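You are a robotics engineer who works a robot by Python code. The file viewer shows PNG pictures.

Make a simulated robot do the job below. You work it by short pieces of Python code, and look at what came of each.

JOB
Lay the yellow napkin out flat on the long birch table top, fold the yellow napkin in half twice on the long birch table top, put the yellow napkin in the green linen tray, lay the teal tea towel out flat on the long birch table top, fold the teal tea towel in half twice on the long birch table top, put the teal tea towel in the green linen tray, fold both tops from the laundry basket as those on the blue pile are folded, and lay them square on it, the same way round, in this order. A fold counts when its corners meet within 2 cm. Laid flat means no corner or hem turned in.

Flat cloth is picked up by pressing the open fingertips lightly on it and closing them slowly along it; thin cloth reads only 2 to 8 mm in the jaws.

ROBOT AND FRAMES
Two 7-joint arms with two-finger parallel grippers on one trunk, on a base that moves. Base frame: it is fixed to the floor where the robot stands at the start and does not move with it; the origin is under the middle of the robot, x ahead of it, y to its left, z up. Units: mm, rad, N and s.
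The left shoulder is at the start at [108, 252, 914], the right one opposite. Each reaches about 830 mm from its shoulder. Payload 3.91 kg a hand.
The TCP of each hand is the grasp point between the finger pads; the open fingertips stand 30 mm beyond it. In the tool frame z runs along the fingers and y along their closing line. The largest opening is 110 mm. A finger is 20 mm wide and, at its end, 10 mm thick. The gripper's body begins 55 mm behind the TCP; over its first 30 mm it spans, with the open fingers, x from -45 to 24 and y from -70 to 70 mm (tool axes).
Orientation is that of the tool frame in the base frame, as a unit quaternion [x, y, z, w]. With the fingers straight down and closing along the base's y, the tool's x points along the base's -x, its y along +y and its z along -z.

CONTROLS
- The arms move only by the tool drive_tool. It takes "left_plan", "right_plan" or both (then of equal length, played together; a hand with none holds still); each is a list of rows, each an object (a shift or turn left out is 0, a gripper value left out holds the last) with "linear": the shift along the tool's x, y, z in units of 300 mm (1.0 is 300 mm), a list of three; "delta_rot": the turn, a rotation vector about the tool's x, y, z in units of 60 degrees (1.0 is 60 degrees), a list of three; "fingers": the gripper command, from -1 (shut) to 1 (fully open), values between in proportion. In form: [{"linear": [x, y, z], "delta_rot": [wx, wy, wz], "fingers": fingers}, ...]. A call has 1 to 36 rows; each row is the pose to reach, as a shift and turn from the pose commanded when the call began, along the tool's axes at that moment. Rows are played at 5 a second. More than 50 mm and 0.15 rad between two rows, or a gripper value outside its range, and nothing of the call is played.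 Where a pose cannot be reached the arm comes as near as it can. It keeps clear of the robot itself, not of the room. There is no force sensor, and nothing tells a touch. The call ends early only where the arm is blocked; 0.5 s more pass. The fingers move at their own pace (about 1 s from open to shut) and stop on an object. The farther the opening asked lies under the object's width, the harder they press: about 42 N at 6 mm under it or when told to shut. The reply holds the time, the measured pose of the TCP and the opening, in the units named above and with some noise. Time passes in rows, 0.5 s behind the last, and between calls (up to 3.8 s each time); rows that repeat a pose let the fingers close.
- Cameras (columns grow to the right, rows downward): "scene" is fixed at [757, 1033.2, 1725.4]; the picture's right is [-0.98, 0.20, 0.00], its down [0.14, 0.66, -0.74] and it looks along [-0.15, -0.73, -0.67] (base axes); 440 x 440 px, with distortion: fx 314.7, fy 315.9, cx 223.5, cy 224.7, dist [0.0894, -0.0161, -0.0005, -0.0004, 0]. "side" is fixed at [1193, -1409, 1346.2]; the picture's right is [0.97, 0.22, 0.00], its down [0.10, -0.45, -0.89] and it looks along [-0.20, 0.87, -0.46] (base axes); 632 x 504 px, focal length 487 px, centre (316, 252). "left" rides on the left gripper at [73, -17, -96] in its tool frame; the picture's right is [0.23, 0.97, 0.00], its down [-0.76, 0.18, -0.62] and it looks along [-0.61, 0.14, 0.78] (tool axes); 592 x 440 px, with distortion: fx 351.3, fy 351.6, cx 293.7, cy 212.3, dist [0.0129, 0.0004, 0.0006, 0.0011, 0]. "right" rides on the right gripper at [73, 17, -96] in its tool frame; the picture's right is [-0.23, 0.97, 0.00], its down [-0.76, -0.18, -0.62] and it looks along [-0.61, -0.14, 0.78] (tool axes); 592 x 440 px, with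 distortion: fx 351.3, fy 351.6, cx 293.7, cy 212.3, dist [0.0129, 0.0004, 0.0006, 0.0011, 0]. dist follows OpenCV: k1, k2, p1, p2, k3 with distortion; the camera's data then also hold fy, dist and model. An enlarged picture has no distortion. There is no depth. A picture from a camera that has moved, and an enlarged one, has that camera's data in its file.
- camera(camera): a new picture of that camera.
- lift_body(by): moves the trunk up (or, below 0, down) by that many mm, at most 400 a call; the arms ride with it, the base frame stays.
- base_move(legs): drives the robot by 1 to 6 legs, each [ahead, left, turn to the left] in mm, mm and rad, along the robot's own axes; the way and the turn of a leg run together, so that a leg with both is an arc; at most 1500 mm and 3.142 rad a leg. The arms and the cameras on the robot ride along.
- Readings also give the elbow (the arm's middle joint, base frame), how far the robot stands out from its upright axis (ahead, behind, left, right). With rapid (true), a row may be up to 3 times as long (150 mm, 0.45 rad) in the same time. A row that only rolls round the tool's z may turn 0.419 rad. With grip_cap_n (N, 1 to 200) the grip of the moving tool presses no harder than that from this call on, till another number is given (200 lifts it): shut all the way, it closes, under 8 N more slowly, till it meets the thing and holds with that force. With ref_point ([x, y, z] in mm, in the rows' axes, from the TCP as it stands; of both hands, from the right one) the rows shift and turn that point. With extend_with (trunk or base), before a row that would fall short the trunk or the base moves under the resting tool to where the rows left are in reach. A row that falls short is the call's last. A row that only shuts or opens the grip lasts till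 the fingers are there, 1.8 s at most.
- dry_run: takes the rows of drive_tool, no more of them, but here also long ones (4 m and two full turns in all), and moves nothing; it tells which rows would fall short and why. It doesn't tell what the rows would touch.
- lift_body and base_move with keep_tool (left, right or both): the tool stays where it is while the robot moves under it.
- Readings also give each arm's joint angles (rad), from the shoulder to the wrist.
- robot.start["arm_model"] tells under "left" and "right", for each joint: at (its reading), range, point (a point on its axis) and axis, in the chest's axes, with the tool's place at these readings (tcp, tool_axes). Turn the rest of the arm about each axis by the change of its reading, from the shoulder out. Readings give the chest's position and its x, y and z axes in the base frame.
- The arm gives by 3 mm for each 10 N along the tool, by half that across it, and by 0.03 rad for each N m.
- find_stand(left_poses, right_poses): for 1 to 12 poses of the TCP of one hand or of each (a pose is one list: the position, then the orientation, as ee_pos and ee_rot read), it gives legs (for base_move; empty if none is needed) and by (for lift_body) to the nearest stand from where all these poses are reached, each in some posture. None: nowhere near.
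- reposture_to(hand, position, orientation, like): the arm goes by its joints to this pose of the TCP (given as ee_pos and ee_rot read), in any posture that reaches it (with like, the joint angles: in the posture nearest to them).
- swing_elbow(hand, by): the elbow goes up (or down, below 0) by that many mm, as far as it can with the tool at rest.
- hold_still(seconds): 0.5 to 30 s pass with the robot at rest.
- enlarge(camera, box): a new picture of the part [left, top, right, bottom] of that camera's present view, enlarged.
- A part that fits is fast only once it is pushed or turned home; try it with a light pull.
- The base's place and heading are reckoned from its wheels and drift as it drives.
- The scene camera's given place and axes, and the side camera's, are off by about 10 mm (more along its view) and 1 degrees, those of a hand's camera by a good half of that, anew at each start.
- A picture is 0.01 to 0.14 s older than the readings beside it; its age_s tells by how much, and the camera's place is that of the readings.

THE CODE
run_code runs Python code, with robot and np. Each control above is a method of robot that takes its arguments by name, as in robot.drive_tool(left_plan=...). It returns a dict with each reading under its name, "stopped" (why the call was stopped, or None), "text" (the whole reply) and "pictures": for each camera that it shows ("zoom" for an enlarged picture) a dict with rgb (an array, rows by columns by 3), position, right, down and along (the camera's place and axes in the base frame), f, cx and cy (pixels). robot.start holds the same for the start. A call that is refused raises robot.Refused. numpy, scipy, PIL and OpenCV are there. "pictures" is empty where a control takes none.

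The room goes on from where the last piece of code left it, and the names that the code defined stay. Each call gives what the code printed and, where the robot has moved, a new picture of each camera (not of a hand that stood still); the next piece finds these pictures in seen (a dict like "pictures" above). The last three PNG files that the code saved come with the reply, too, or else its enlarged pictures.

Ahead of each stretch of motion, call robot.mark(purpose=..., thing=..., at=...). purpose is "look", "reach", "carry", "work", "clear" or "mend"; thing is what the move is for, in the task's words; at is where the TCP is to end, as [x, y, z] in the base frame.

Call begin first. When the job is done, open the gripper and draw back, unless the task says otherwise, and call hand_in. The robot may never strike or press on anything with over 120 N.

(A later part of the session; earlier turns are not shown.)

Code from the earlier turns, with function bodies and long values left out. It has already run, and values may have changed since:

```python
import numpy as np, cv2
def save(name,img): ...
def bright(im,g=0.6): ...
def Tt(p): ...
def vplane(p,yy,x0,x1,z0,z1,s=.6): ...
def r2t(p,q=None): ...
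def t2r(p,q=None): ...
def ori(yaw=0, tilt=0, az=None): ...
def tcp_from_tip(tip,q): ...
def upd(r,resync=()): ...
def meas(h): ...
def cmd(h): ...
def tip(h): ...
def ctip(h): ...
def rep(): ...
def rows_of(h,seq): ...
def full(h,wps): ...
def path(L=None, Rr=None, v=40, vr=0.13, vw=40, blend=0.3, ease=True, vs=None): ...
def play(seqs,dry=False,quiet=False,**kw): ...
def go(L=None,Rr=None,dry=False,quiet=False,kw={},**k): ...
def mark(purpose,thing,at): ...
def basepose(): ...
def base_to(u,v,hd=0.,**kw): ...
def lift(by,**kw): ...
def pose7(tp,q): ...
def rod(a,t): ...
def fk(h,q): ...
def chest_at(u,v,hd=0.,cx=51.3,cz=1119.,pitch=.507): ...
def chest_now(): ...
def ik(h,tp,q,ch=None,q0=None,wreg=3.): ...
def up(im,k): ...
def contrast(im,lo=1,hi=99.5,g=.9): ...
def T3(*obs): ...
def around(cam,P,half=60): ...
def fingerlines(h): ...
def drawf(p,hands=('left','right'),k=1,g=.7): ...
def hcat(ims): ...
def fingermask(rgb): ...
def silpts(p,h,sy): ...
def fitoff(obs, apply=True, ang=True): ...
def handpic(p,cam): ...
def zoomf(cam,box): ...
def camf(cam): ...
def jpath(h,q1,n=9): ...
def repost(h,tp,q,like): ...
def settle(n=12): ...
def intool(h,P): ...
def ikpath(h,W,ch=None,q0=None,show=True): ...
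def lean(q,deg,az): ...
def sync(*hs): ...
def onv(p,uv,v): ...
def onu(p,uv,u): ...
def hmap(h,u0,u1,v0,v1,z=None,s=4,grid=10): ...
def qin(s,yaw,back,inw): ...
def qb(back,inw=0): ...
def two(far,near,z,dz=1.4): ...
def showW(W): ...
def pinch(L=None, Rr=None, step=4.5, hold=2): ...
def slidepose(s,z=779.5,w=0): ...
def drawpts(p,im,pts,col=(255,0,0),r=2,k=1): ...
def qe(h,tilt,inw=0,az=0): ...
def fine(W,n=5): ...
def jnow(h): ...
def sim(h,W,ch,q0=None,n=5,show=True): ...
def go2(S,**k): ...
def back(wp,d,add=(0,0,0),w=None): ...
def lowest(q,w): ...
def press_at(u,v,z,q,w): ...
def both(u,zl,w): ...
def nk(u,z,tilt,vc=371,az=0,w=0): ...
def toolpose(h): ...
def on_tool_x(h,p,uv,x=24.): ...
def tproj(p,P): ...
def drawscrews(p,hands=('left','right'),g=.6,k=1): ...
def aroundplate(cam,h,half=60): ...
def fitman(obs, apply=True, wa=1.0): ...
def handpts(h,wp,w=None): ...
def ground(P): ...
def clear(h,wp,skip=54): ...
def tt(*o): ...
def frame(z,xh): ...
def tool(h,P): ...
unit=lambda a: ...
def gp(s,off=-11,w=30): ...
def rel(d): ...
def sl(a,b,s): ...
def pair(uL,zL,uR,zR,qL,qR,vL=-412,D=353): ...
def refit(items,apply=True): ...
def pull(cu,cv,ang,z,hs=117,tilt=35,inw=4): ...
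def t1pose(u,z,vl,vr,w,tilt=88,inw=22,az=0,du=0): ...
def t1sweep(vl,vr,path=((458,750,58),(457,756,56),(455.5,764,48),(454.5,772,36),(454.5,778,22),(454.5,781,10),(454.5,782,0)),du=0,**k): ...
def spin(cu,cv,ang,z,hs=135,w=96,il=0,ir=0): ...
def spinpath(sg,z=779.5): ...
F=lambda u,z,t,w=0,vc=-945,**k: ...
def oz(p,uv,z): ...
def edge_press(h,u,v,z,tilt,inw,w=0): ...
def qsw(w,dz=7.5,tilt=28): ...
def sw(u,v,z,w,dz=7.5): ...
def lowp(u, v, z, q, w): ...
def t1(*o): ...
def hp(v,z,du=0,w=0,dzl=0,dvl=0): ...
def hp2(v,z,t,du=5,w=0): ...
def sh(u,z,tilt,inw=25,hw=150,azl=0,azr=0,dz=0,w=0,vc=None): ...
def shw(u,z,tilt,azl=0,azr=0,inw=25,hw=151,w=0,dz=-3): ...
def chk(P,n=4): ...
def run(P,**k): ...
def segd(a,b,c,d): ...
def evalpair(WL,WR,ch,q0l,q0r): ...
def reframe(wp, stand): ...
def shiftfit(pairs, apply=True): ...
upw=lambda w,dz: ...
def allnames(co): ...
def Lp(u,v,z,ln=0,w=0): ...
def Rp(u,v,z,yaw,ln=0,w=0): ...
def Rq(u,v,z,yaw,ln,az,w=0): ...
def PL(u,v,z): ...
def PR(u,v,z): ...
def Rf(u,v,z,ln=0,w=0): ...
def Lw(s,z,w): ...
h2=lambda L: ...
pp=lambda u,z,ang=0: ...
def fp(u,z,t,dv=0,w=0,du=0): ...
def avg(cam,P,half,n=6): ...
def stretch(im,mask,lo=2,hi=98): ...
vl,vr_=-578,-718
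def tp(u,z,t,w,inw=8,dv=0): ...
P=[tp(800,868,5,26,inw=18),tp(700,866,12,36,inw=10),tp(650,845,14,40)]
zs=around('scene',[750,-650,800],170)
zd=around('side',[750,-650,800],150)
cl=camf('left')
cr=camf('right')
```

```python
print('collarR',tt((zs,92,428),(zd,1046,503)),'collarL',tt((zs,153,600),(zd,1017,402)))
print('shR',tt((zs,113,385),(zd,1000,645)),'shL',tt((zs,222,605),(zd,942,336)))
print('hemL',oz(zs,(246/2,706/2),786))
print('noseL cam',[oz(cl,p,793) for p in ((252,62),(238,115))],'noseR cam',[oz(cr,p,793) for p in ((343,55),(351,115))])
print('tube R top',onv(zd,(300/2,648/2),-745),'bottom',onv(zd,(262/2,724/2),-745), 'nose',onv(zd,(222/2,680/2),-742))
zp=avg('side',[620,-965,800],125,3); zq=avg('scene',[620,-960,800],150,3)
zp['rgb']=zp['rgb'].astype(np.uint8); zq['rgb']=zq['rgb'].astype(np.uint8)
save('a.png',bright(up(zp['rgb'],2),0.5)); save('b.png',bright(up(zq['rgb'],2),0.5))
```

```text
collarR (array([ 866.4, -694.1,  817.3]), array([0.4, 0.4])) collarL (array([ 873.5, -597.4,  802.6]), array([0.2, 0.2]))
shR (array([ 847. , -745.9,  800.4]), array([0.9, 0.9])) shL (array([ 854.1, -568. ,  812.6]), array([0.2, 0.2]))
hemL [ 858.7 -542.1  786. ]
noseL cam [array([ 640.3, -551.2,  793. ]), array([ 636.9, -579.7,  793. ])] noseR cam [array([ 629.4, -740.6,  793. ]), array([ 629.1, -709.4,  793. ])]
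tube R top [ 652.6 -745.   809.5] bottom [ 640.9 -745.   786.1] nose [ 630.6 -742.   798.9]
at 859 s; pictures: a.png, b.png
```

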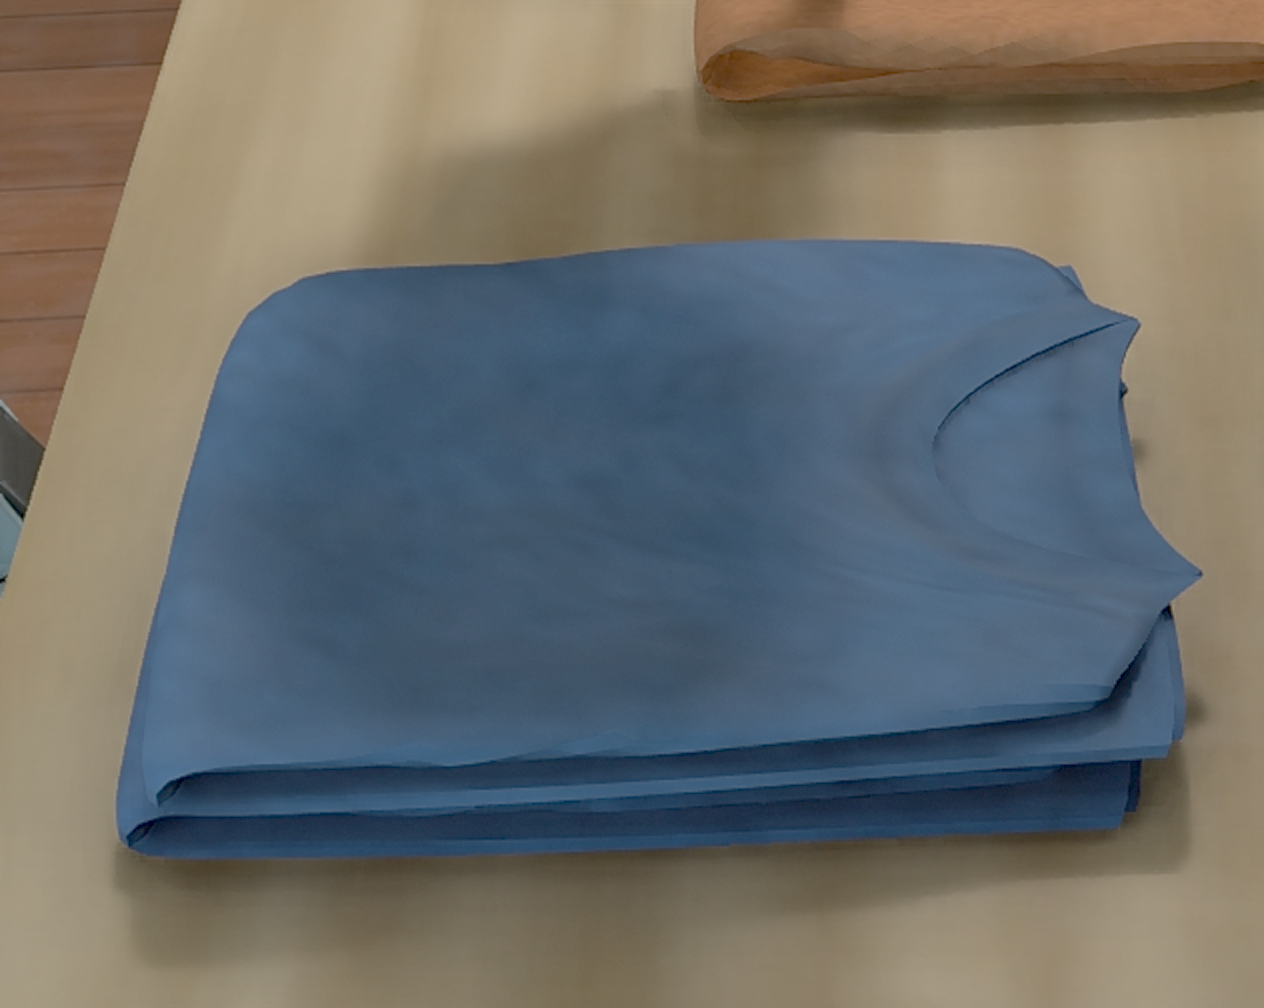

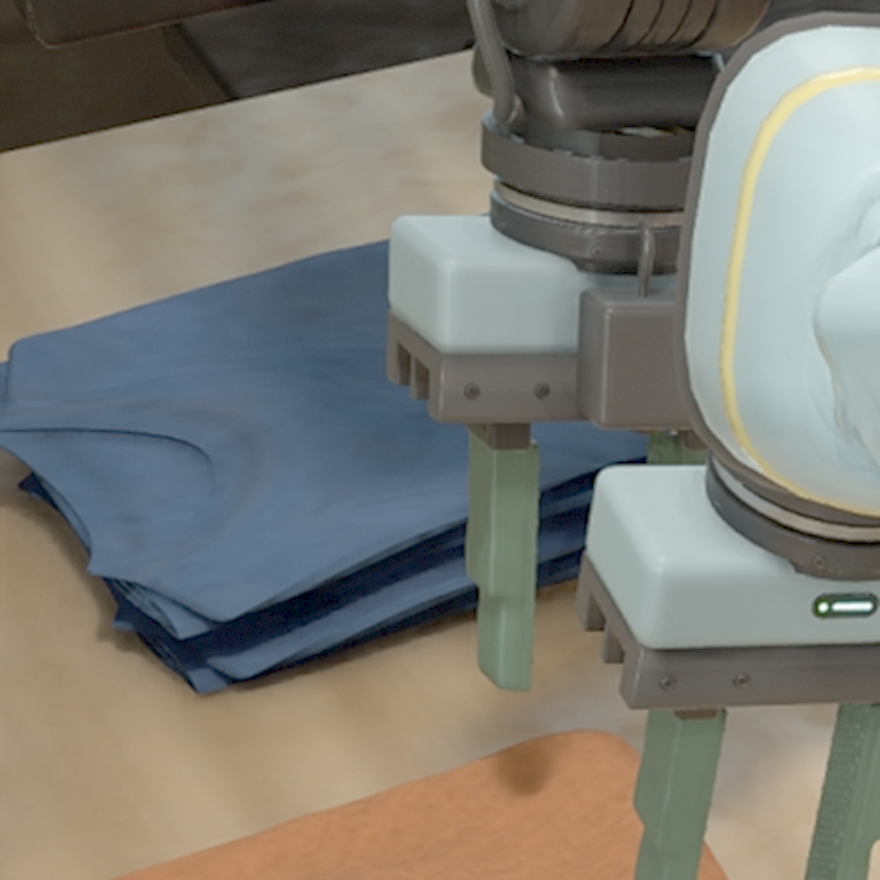

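```python
for z in (805,810):
    print(z,'top nose',[oz(zp,(x/2,y/2),z) for x,y in ((142,740),(165,570),(228,360))])
print('lower nose',[oz(zp,(x/2,y/2),789) for x,y in ((118,810),(145,650))])
print('top right side',[oz(zp,(x/2,y/2),813) for x,y in ((200,775),(600,757),(1100,703))])
print('top hem-half right side',[oz(zp,(x/2,y/2),802) for x,y in ((200,812),(600,797),(1160,757))])
print('lower right side',[oz(zp,(x/2,y/2),782) for x,y in ((200,858),(600,848),(1115,828))])
print('left silhouette',[oz(zp,(x/2,y/2),815) for x,y in ((340,270),(600,252),(800,240),(1020,249))])
print('left scene',[oz(zq,(x/2,y/2),808) for x,y in ((220,621),(440,535),(640,458))], [oz(zq,(x/2,y/2),782) for x,y in ((205,693),(450,620),(575,580))])
```

```text
805 top nose [array([  514.2, -1049.5,   805. ]), array([ 510.2, -987.4,  805. ]), array([ 513.3, -899.2,  805. ])]
810 top nose [array([  515.8, -1055.5,   810. ]), array([ 511.8, -994. ,  810. ]), array([ 514.9, -906.6,  810. ])]
lower nose [array([  507.5, -1053.8,   789. ]), array([ 504.9, -997. ,  789. ])]
top right side [array([  531.2, -1072.2,   813. ]), array([  618. , -1074.6,   813. ]), array([  728.9, -1067.1,   813. ])]
top hem-half right side [array([  529.7, -1071.4,   802. ]), array([  617.2, -1074.9,   802. ]), array([  741.7, -1073.6,   802. ])]
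lower right side [array([  526.2, -1063.5,   782. ]), array([  615.5, -1068.8,   782. ]), array([  731.4, -1073.4,   782. ])]
left silhouette [array([ 540.6, -874.3,  815. ]), array([ 609.1, -872.1,  815. ]), array([ 662.6, -871.3,  815. ]), array([ 721.4, -881.6,  815. ])]
left scene [array([ 723.1, -865.4,  808. ]), array([ 644.3, -883.6,  808. ]), array([ 569.7, -900.1,  808. ])] [array([ 731.8, -869.9,  782. ]), array([ 648.2, -875.5,  782. ]), array([ 603.7, -880.1,  782. ])]
at 859 s; pictures: none, as the robot has not moved
```

```python
def tq(uL,uR,z,t,w,inw=8,dv=0):
    return ((np.array([uL,vl+dv,z]),qe('left',t,inw),w),(np.array([uR,vr_+dv,z]),qe('right',t,inw),w))
vl,vr_=-577,-716
mark('reach','orange top',[647,-647,787])
P=[tq(648.5,643.5,818,12,40),tq(649,644,797,12,40)]
run(P,v=16)
go(L=[tq(649,644,787.2,12,40)[0]],Rr=[tq(649,644,787.2,12,40)[1]],v=4)
cl=camf('left'); cr=camf('right'); save('c.png',hcat([bright(cl['rgb']),bright(cr['rgb'])]))
zd=around('side',[660,-690,800],80); save('b.png',bright(up(zd['rgb'],1.5)))
```

```text
dry 5 rows: every row is in reach
l tip [ 650.8 -576.4  798.5] err [1.7 0.7 1.4] 0.007 w 40.4 j [ 1.74  0.5  -2.03  2.15  0.85 -1.13  0.28] el [ 634. -262. 1125.]
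r tip [ 643.4 -714.2  796.1] err [-0.6  1.7 -1. ] 0.003 w 39.0 j [ 1.6   0.52 -1.89  2.16  0.82 -1.25  0.23] el [  625. -1043.  1091.]
l tip [ 648.1 -577.1  788.7] err [-1.   0.   1.4] 0.007 w 40.5 j [ 1.72  0.5  -2.04  2.13  0.83 -1.12  0.28] el [ 633. -264. 1126.]
r tip [ 642.9 -715.5  789.1] err [-1.2  0.5  1.8] 0.002 w 39.0 j [ 1.58  0.52 -1.9   2.14  0.8  -1.24  0.23] el [  622. -1043.  1085.]
at 862 s; pictures: scene, right, left, side, c.png, b.png
```

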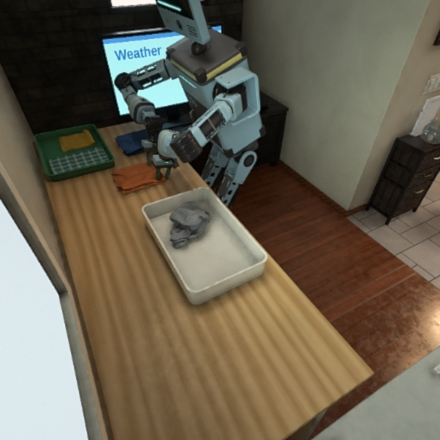

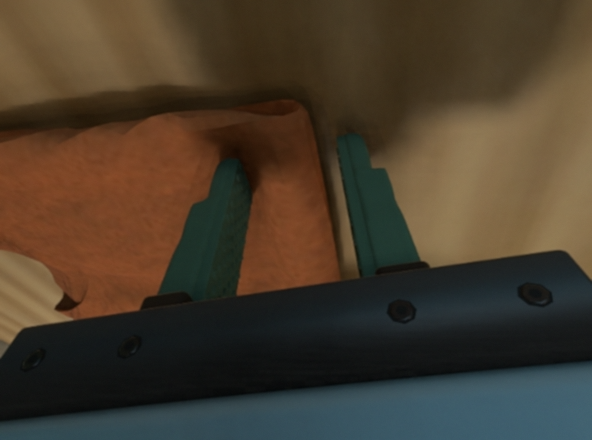

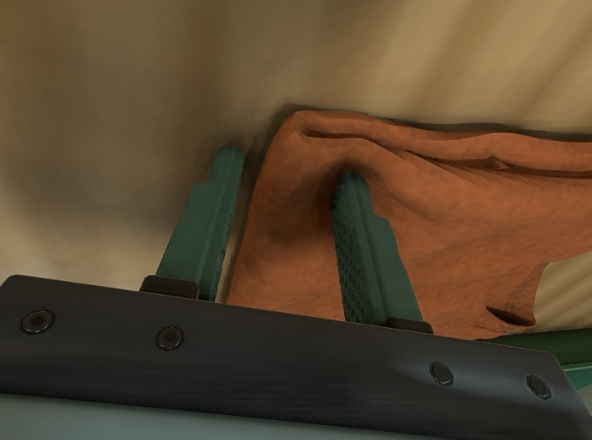

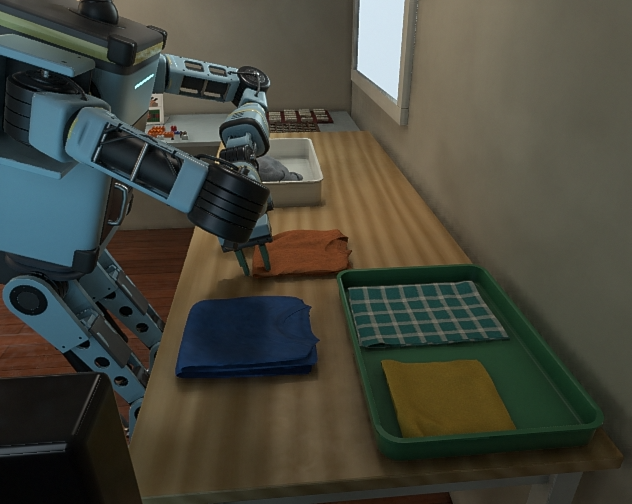

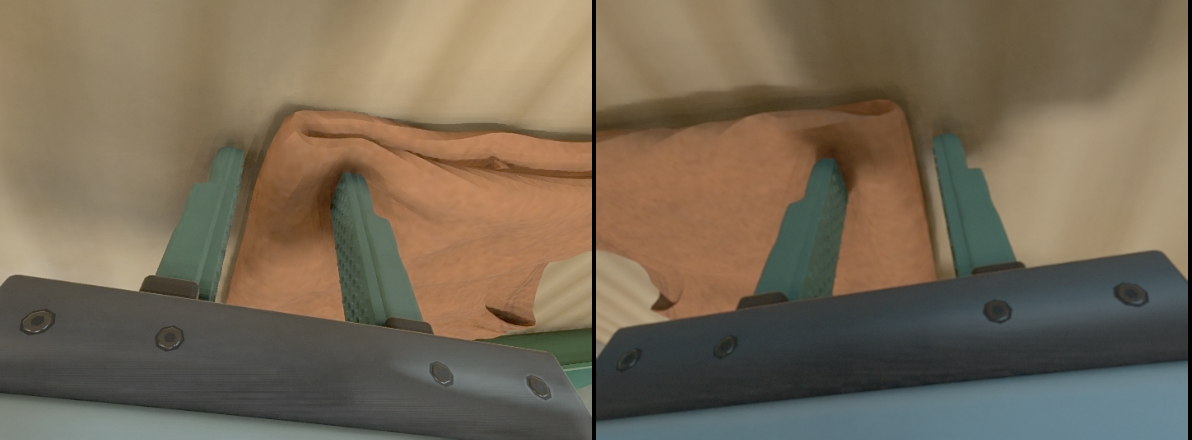

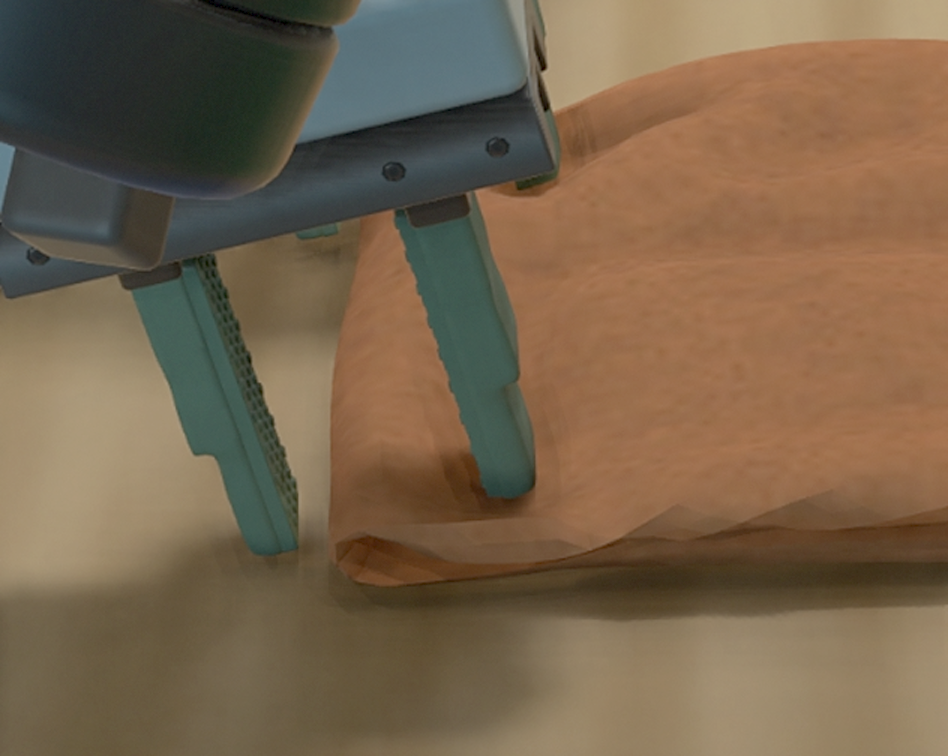

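```python
P=[tq(650,644.5,786.7,12,31),tq(651,645,787,12,22),tq(651.5,645.5,788,12,13),tq(651.5,645.5,789,12,4),tq(651.5,645.5,789,12,0)]
go(L=[p[0] for p in P],Rr=[p[1] for p in P],v=4,vw=4.5)
cl=camf('left'); cr=camf('right'); save('c.png',hcat([bright(cl['rgb']),bright(cr['rgb'])]))
zd=around('side',[660,-690,800],80); save('b.png',bright(up(zd['rgb'],1.5)))
zs=around('scene',[750,-650,800],170); save('a.png',bright(up(zs['rgb'],2)))
```

```text
l tip [ 652.4 -577.7  791.7] err [ 0.9 -0.7  2.7] 0.002 w 8.2 j [ 1.74  0.49 -2.05  2.13  0.85 -1.11  0.28] el [ 635. -267. 1131.]
r tip [ 644.6 -716.4  791.4] err [-1.  -0.4  2.4] 0.002 w 7.8 j [ 1.59  0.52 -1.9   2.14  0.81 -1.24  0.22] el [  623. -1042.  1088.]
at 881 s; pictures: scene, right, left, side, c.png, b.png, a.png
```

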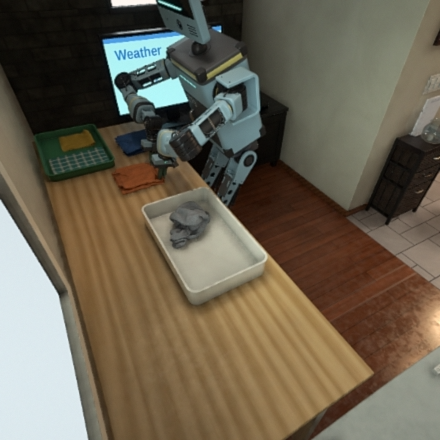

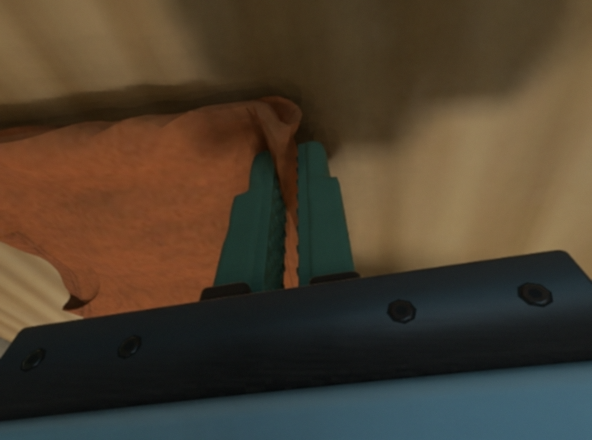

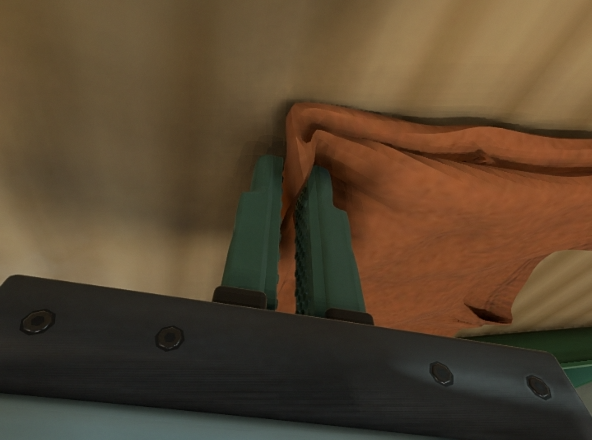

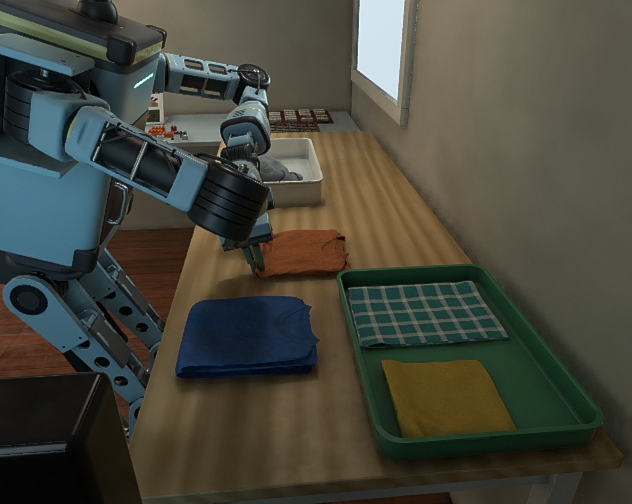

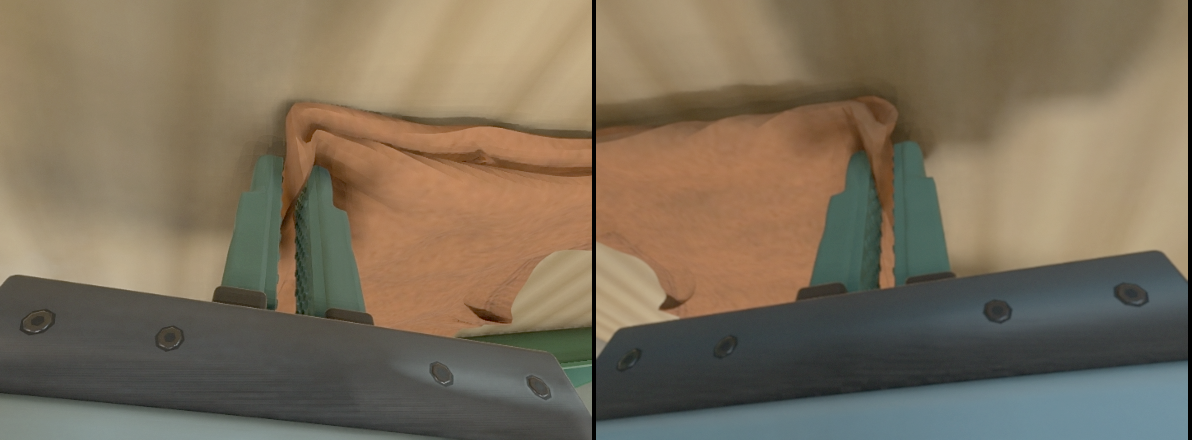

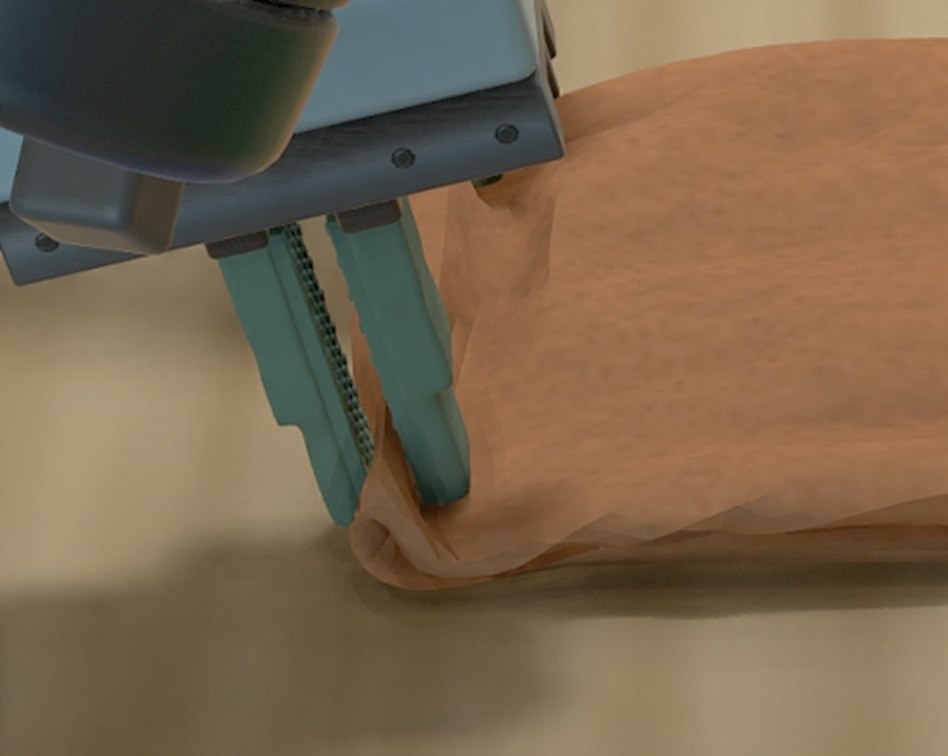

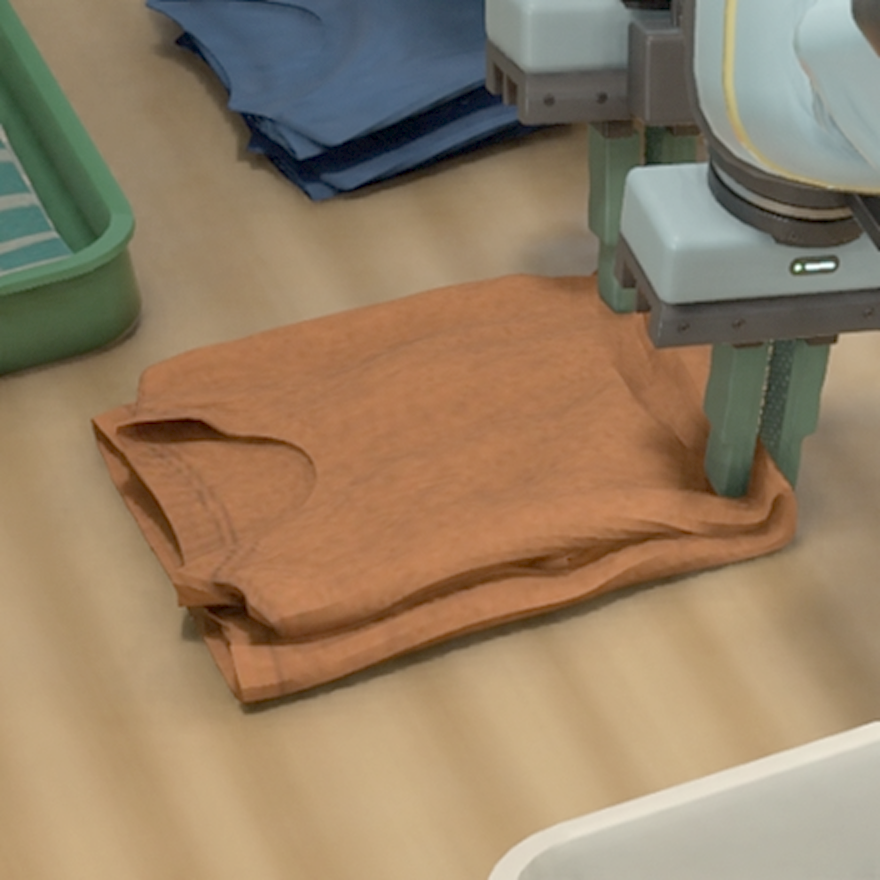

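```python
mark('carry','orange top',[752,-970,1075])
P=[tq(657,651,815,14,0),tq(690,686,890,16,0),tq(740,738,970,14,0),tq(790,790,1025,12,0),tq(800,801,1080,12,0)]
print(chk(P))
run(P,v=28)
zs=around('scene',[790,-650,950],190); zd=around('side',[790,-650,950],170)
save('a.png',bright(up(zs['rgb'],2))); save('b.png',bright(up(zd['rgb'],2)))
```

```text
[('left', 11.7, (34.5, array([ 632., -564.,  815.]))), ('right', 11.7, (34.5, array([ 626., -729.,  815.])))]
dry 14 rows: every row is in reach
l tip [ 801.3 -576.7 1079.6] err [ 1.3  0.3 -0.5] 0.006 w 8.0 j [ 2.23  0.5  -1.67  1.76  1.69 -1.37 -0.33] el [ 630. -265. 1287.]
r tip [ 800.6 -714.9 1080.6] err [-0.3  1.1  0.6] 0.005 w 7.7 j [ 2.1   0.48 -1.5   1.74  1.59 -1.5  -0.3 ] el [  643. -1031.  1251.]
at 885 s; pictures: scene, right, left, side, a.png, b.png
```

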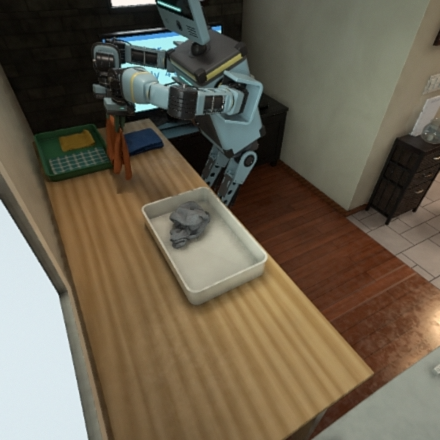

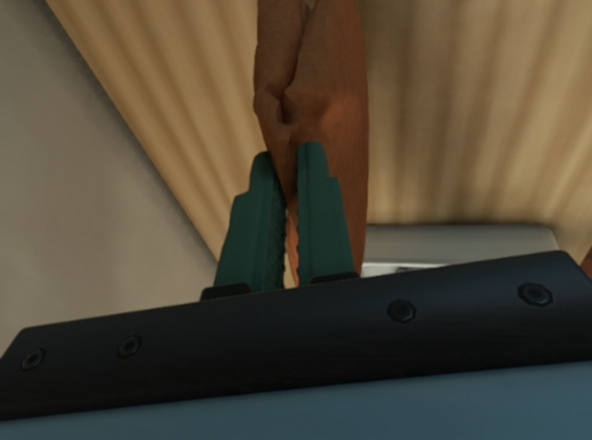

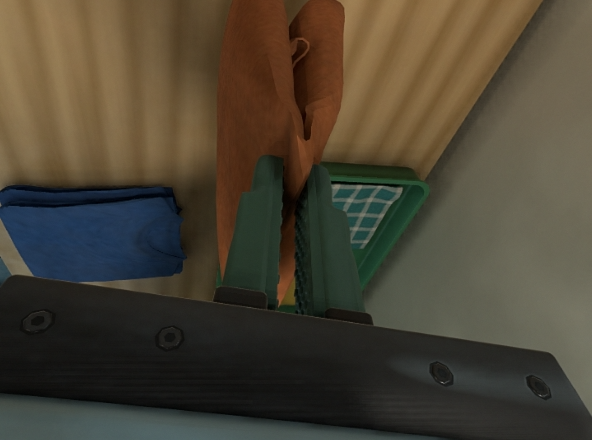

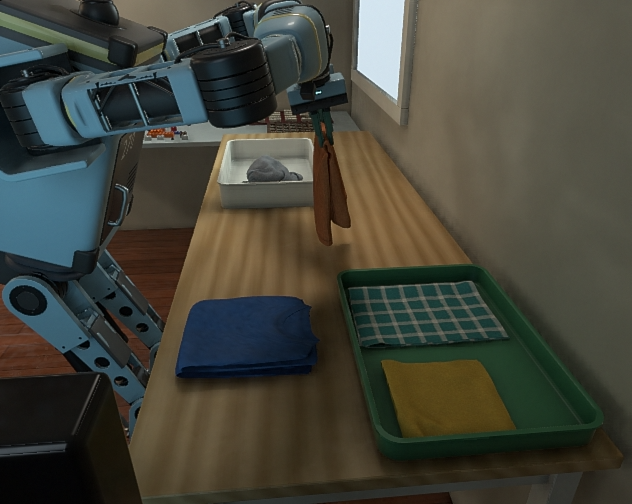

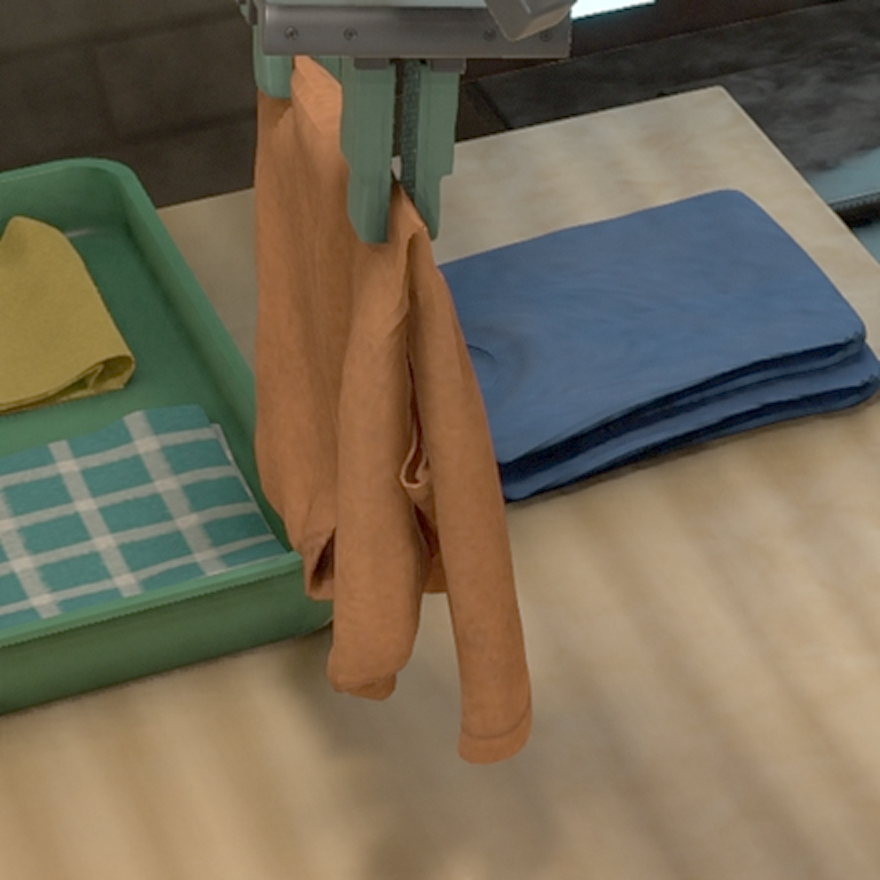

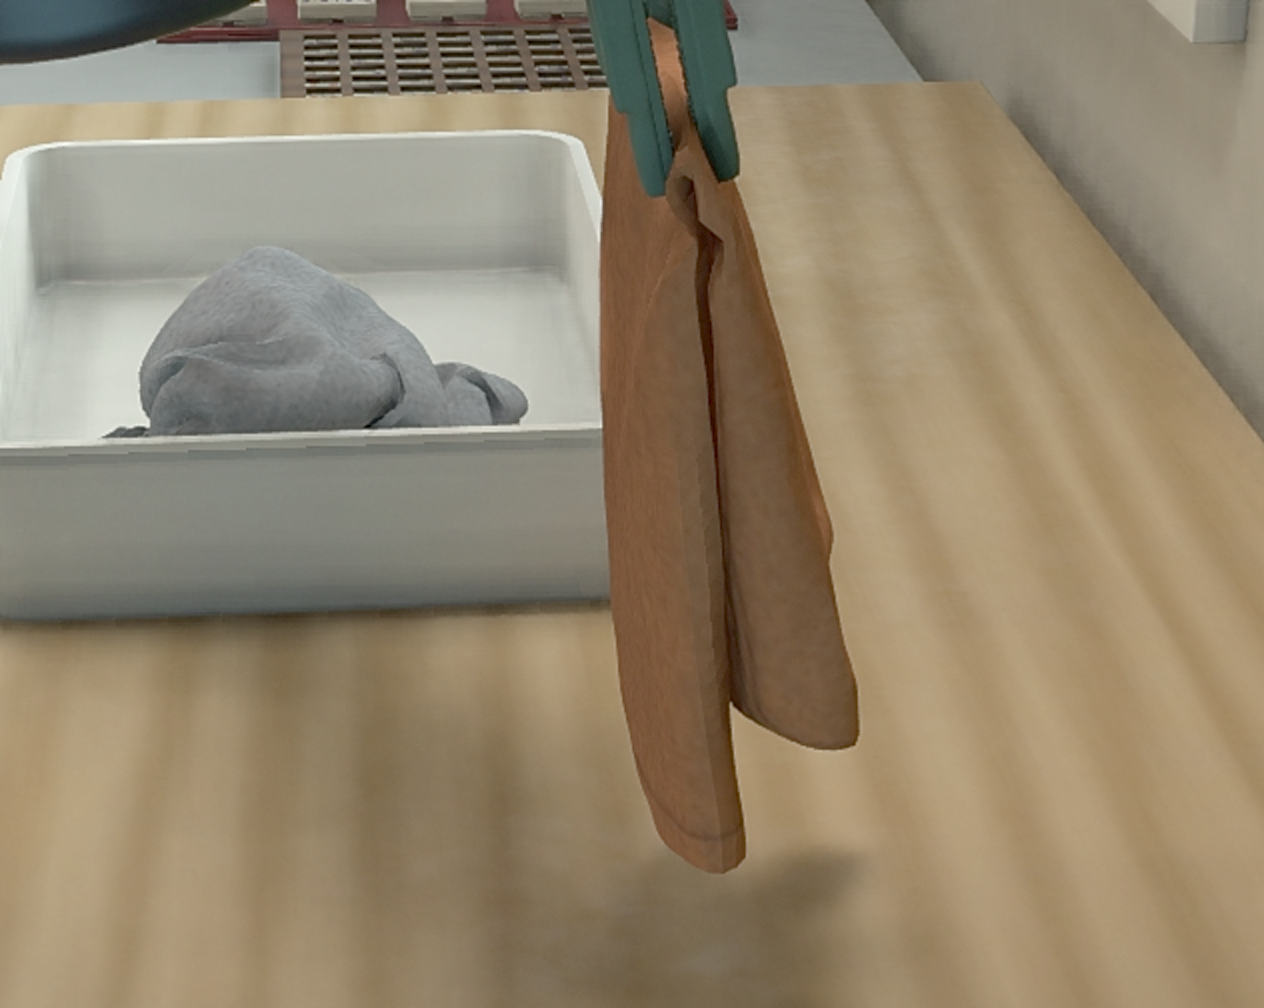

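```python
print('hem R',onv(zd,(725/2,870/2),-738),'sh R',onv(zd,(840/2,748/2),-738))
print('hem L',onv(zs,(490/2,763/2),-552),'sh L',onv(zs,(355/2,692/2),-558),'collar L',onv(zs,(380/2,698/2),-595), 'collar R',onv(zs,(318/2,598/2),-695))
ch=chest_at(200,-905,0,26,1203,0.349)
vl0,vr0=-577,-716
def lp(u,z,t,vc=-970,w=0,inw=8,du=1.5,hs=69.5):
    return ((np.array([u-du,vc+hs,z]),qe('left',t,inw),w),(np.array([u+du,vc-hs,z]),qe('right',t,inw),w))
W=[lp(755,1070,12),lp(725,1025,18),lp(650,965,30),lp(590,900,45),lp(538,828,58),lp(505,835,60)]
for h,i in (('left',0),('right',1)):
    r=sim(h,[(w[i][0],w[i][1]) for w in W],ch,q0=jnow(h),n=2)
```

```text
hem R [ 812.  -738.   854.8] sh R [ 848.9 -738.   897.1]
hem L [ 816.6 -552.   852.2] sh L [ 861.9 -558.   899.3] collar L [ 847.5 -595.   869.7] collar R [ 848.2 -695.   863.5]
l [ 754. -900. 1070.] [ 2.19  0.26 -1.69  1.45  1.69 -1.35 -0.39] 0.0 [ 564. -597. 1279.]
l [ 724. -900. 1025.] [ 2.14  0.32 -1.73  1.71  1.48 -1.26 -0.17] 0.0 [ 563. -577. 1263.]
l [ 648. -900.  965.] [ 2.05  0.33 -1.83  2.11  1.   -1.32  0.3 ] 0.0 [ 567. -572. 1230.]
l [ 588. -900.  900.] [ 1.83  0.2  -2.03  2.28  0.46 -1.63  0.63] 0.0 [ 574. -614. 1155.]
l [ 536. -900.  828.] [ 1.54  0.05 -2.28  2.18  0.01 -1.92  0.73] 0.0 [ 548. -659. 1055.]
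l [ 504. -900.  835.] [ 1.14  0.23 -2.03  2.22 -0.43 -1.96  0.25] 0.0 [ 469. -603.  954.]
r [  756. -1040.  1070.] [ 2.06  0.6  -1.52  1.63  1.59 -1.47 -0.54] 0.0 [  534. -1319.  1240.]
r [  726. -1040.  1025.] [ 2.    0.69 -1.56  1.89  1.41 -1.36 -0.37] 0.0 [  520. -1345.  1219.]
r [  652. -1040.   965.] [ 1.88  0.8  -1.68  2.31  0.93 -1.34 -0.  ] 0.0 [  498. -1374.  1182.]
r [  592. -1040.   900.] [ 1.58  0.75 -1.87  2.46  0.22 -1.51  0.24] 15.4 [  490. -1363.  1100.]
r [  540. -1040.   828.] [ 1.27  0.71 -2.11  2.4  -0.49 -1.66  0.34] 0.0 [  449. -1354.  1020.]
r [  506. -1040.   835.] [ 1.2   0.68 -2.17  2.44 -0.62 -1.77  0.31] 0.0 [  439. -1348.  1002.]
at 885 s; pictures: none, as the robot has not moved
```

```python
ps=camf('scene'); pd_=camf('side')
a=zoomf('scene',[80,10,230,160]); b=zoomf('side',[0,330,200,504])
save('a.png',bright(up(a['rgb'],2),0.45)); save('b.png',bright(up(b['rgb'],1.5),0.4))
print(pd_['position'])
```

```text
[ 1184.94020866 -1413.04539647  1350.04702141]
at 885 s; pictures: a.png, b.png
```

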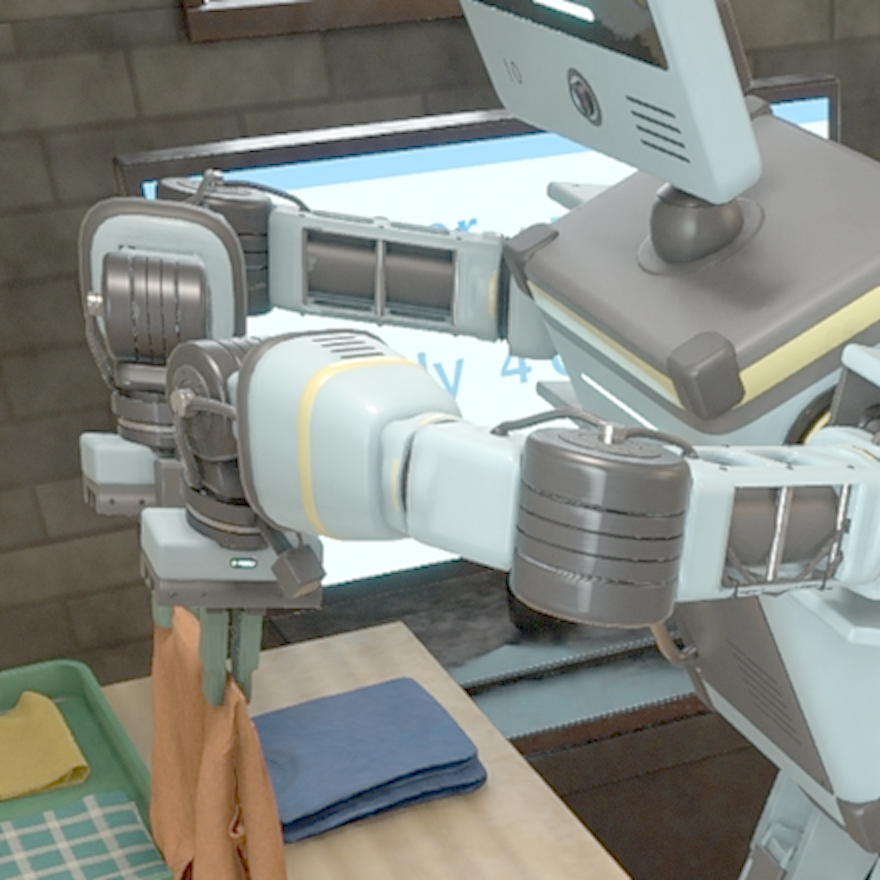

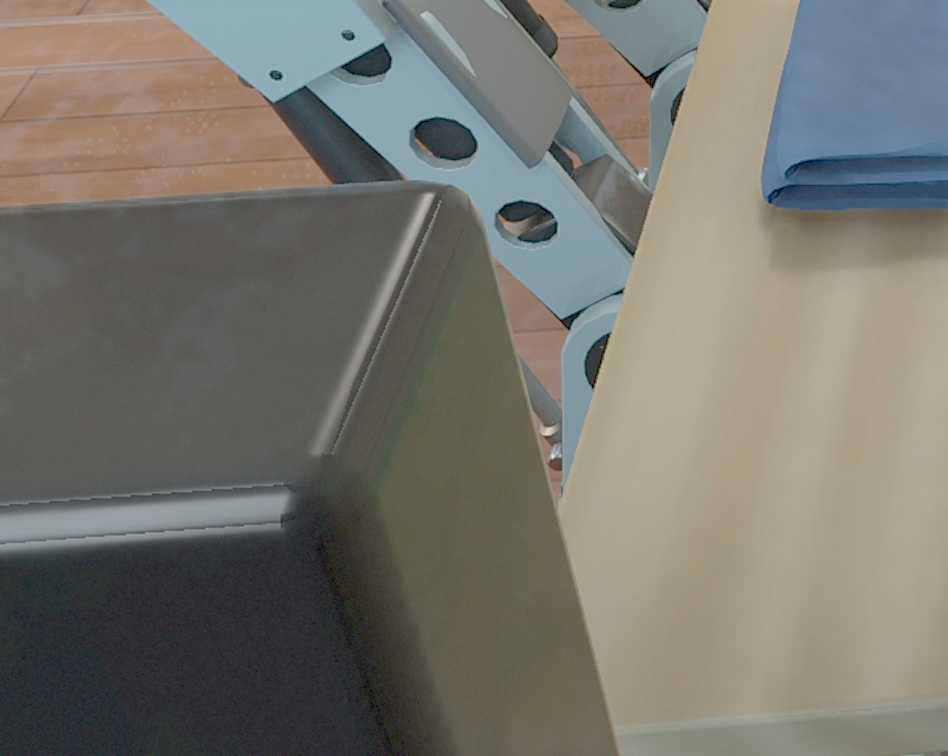

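```python
print(t1((a,115/2,163/2),(b,462/1.5,190/1.5)))
c=t1((a,115/2,163/2),(b,462/1.5,190/1.5))[0]
print('other top corner',oz(a,(840/2,80/2),c[2]))
```

```text
(array([  612.1, -1541.3,  1205.3]), array([1.5, 1.5]))
other top corner [ -236.3 -1514.5  1205.3]
at 885 s; pictures: none, as the robot has not moved
```

```python
base_to(170,-908,0.0)
rep()
za=aroundplate('side','right',70); zc=aroundplate('scene','left',40)
save('a.png',drawscrews(za,k=2)); save('b.png',drawscrews(zc,k=2))
```

```text
base (array([ 166.4959792 , -906.58715531]), np.float64(-0.00580184798570188)) None
l tip [ 680.1 -834.  1080.7] err [0. 0. 0.] 0.000 w 8.0 j [ 2.23  0.5  -1.67  1.76  1.69 -1.37 -0.33] el [ 506. -521. 1287.]
r tip [ 679.2 -970.1 1080.5] err [0. 0. 0.] 0.000 w 7.7 j [ 2.1   0.48 -1.5   1.75  1.59 -1.5  -0.3 ] el [  519. -1285.  1249.]
at 889 s; pictures: scene, right, left, side, a.png, b.png
```

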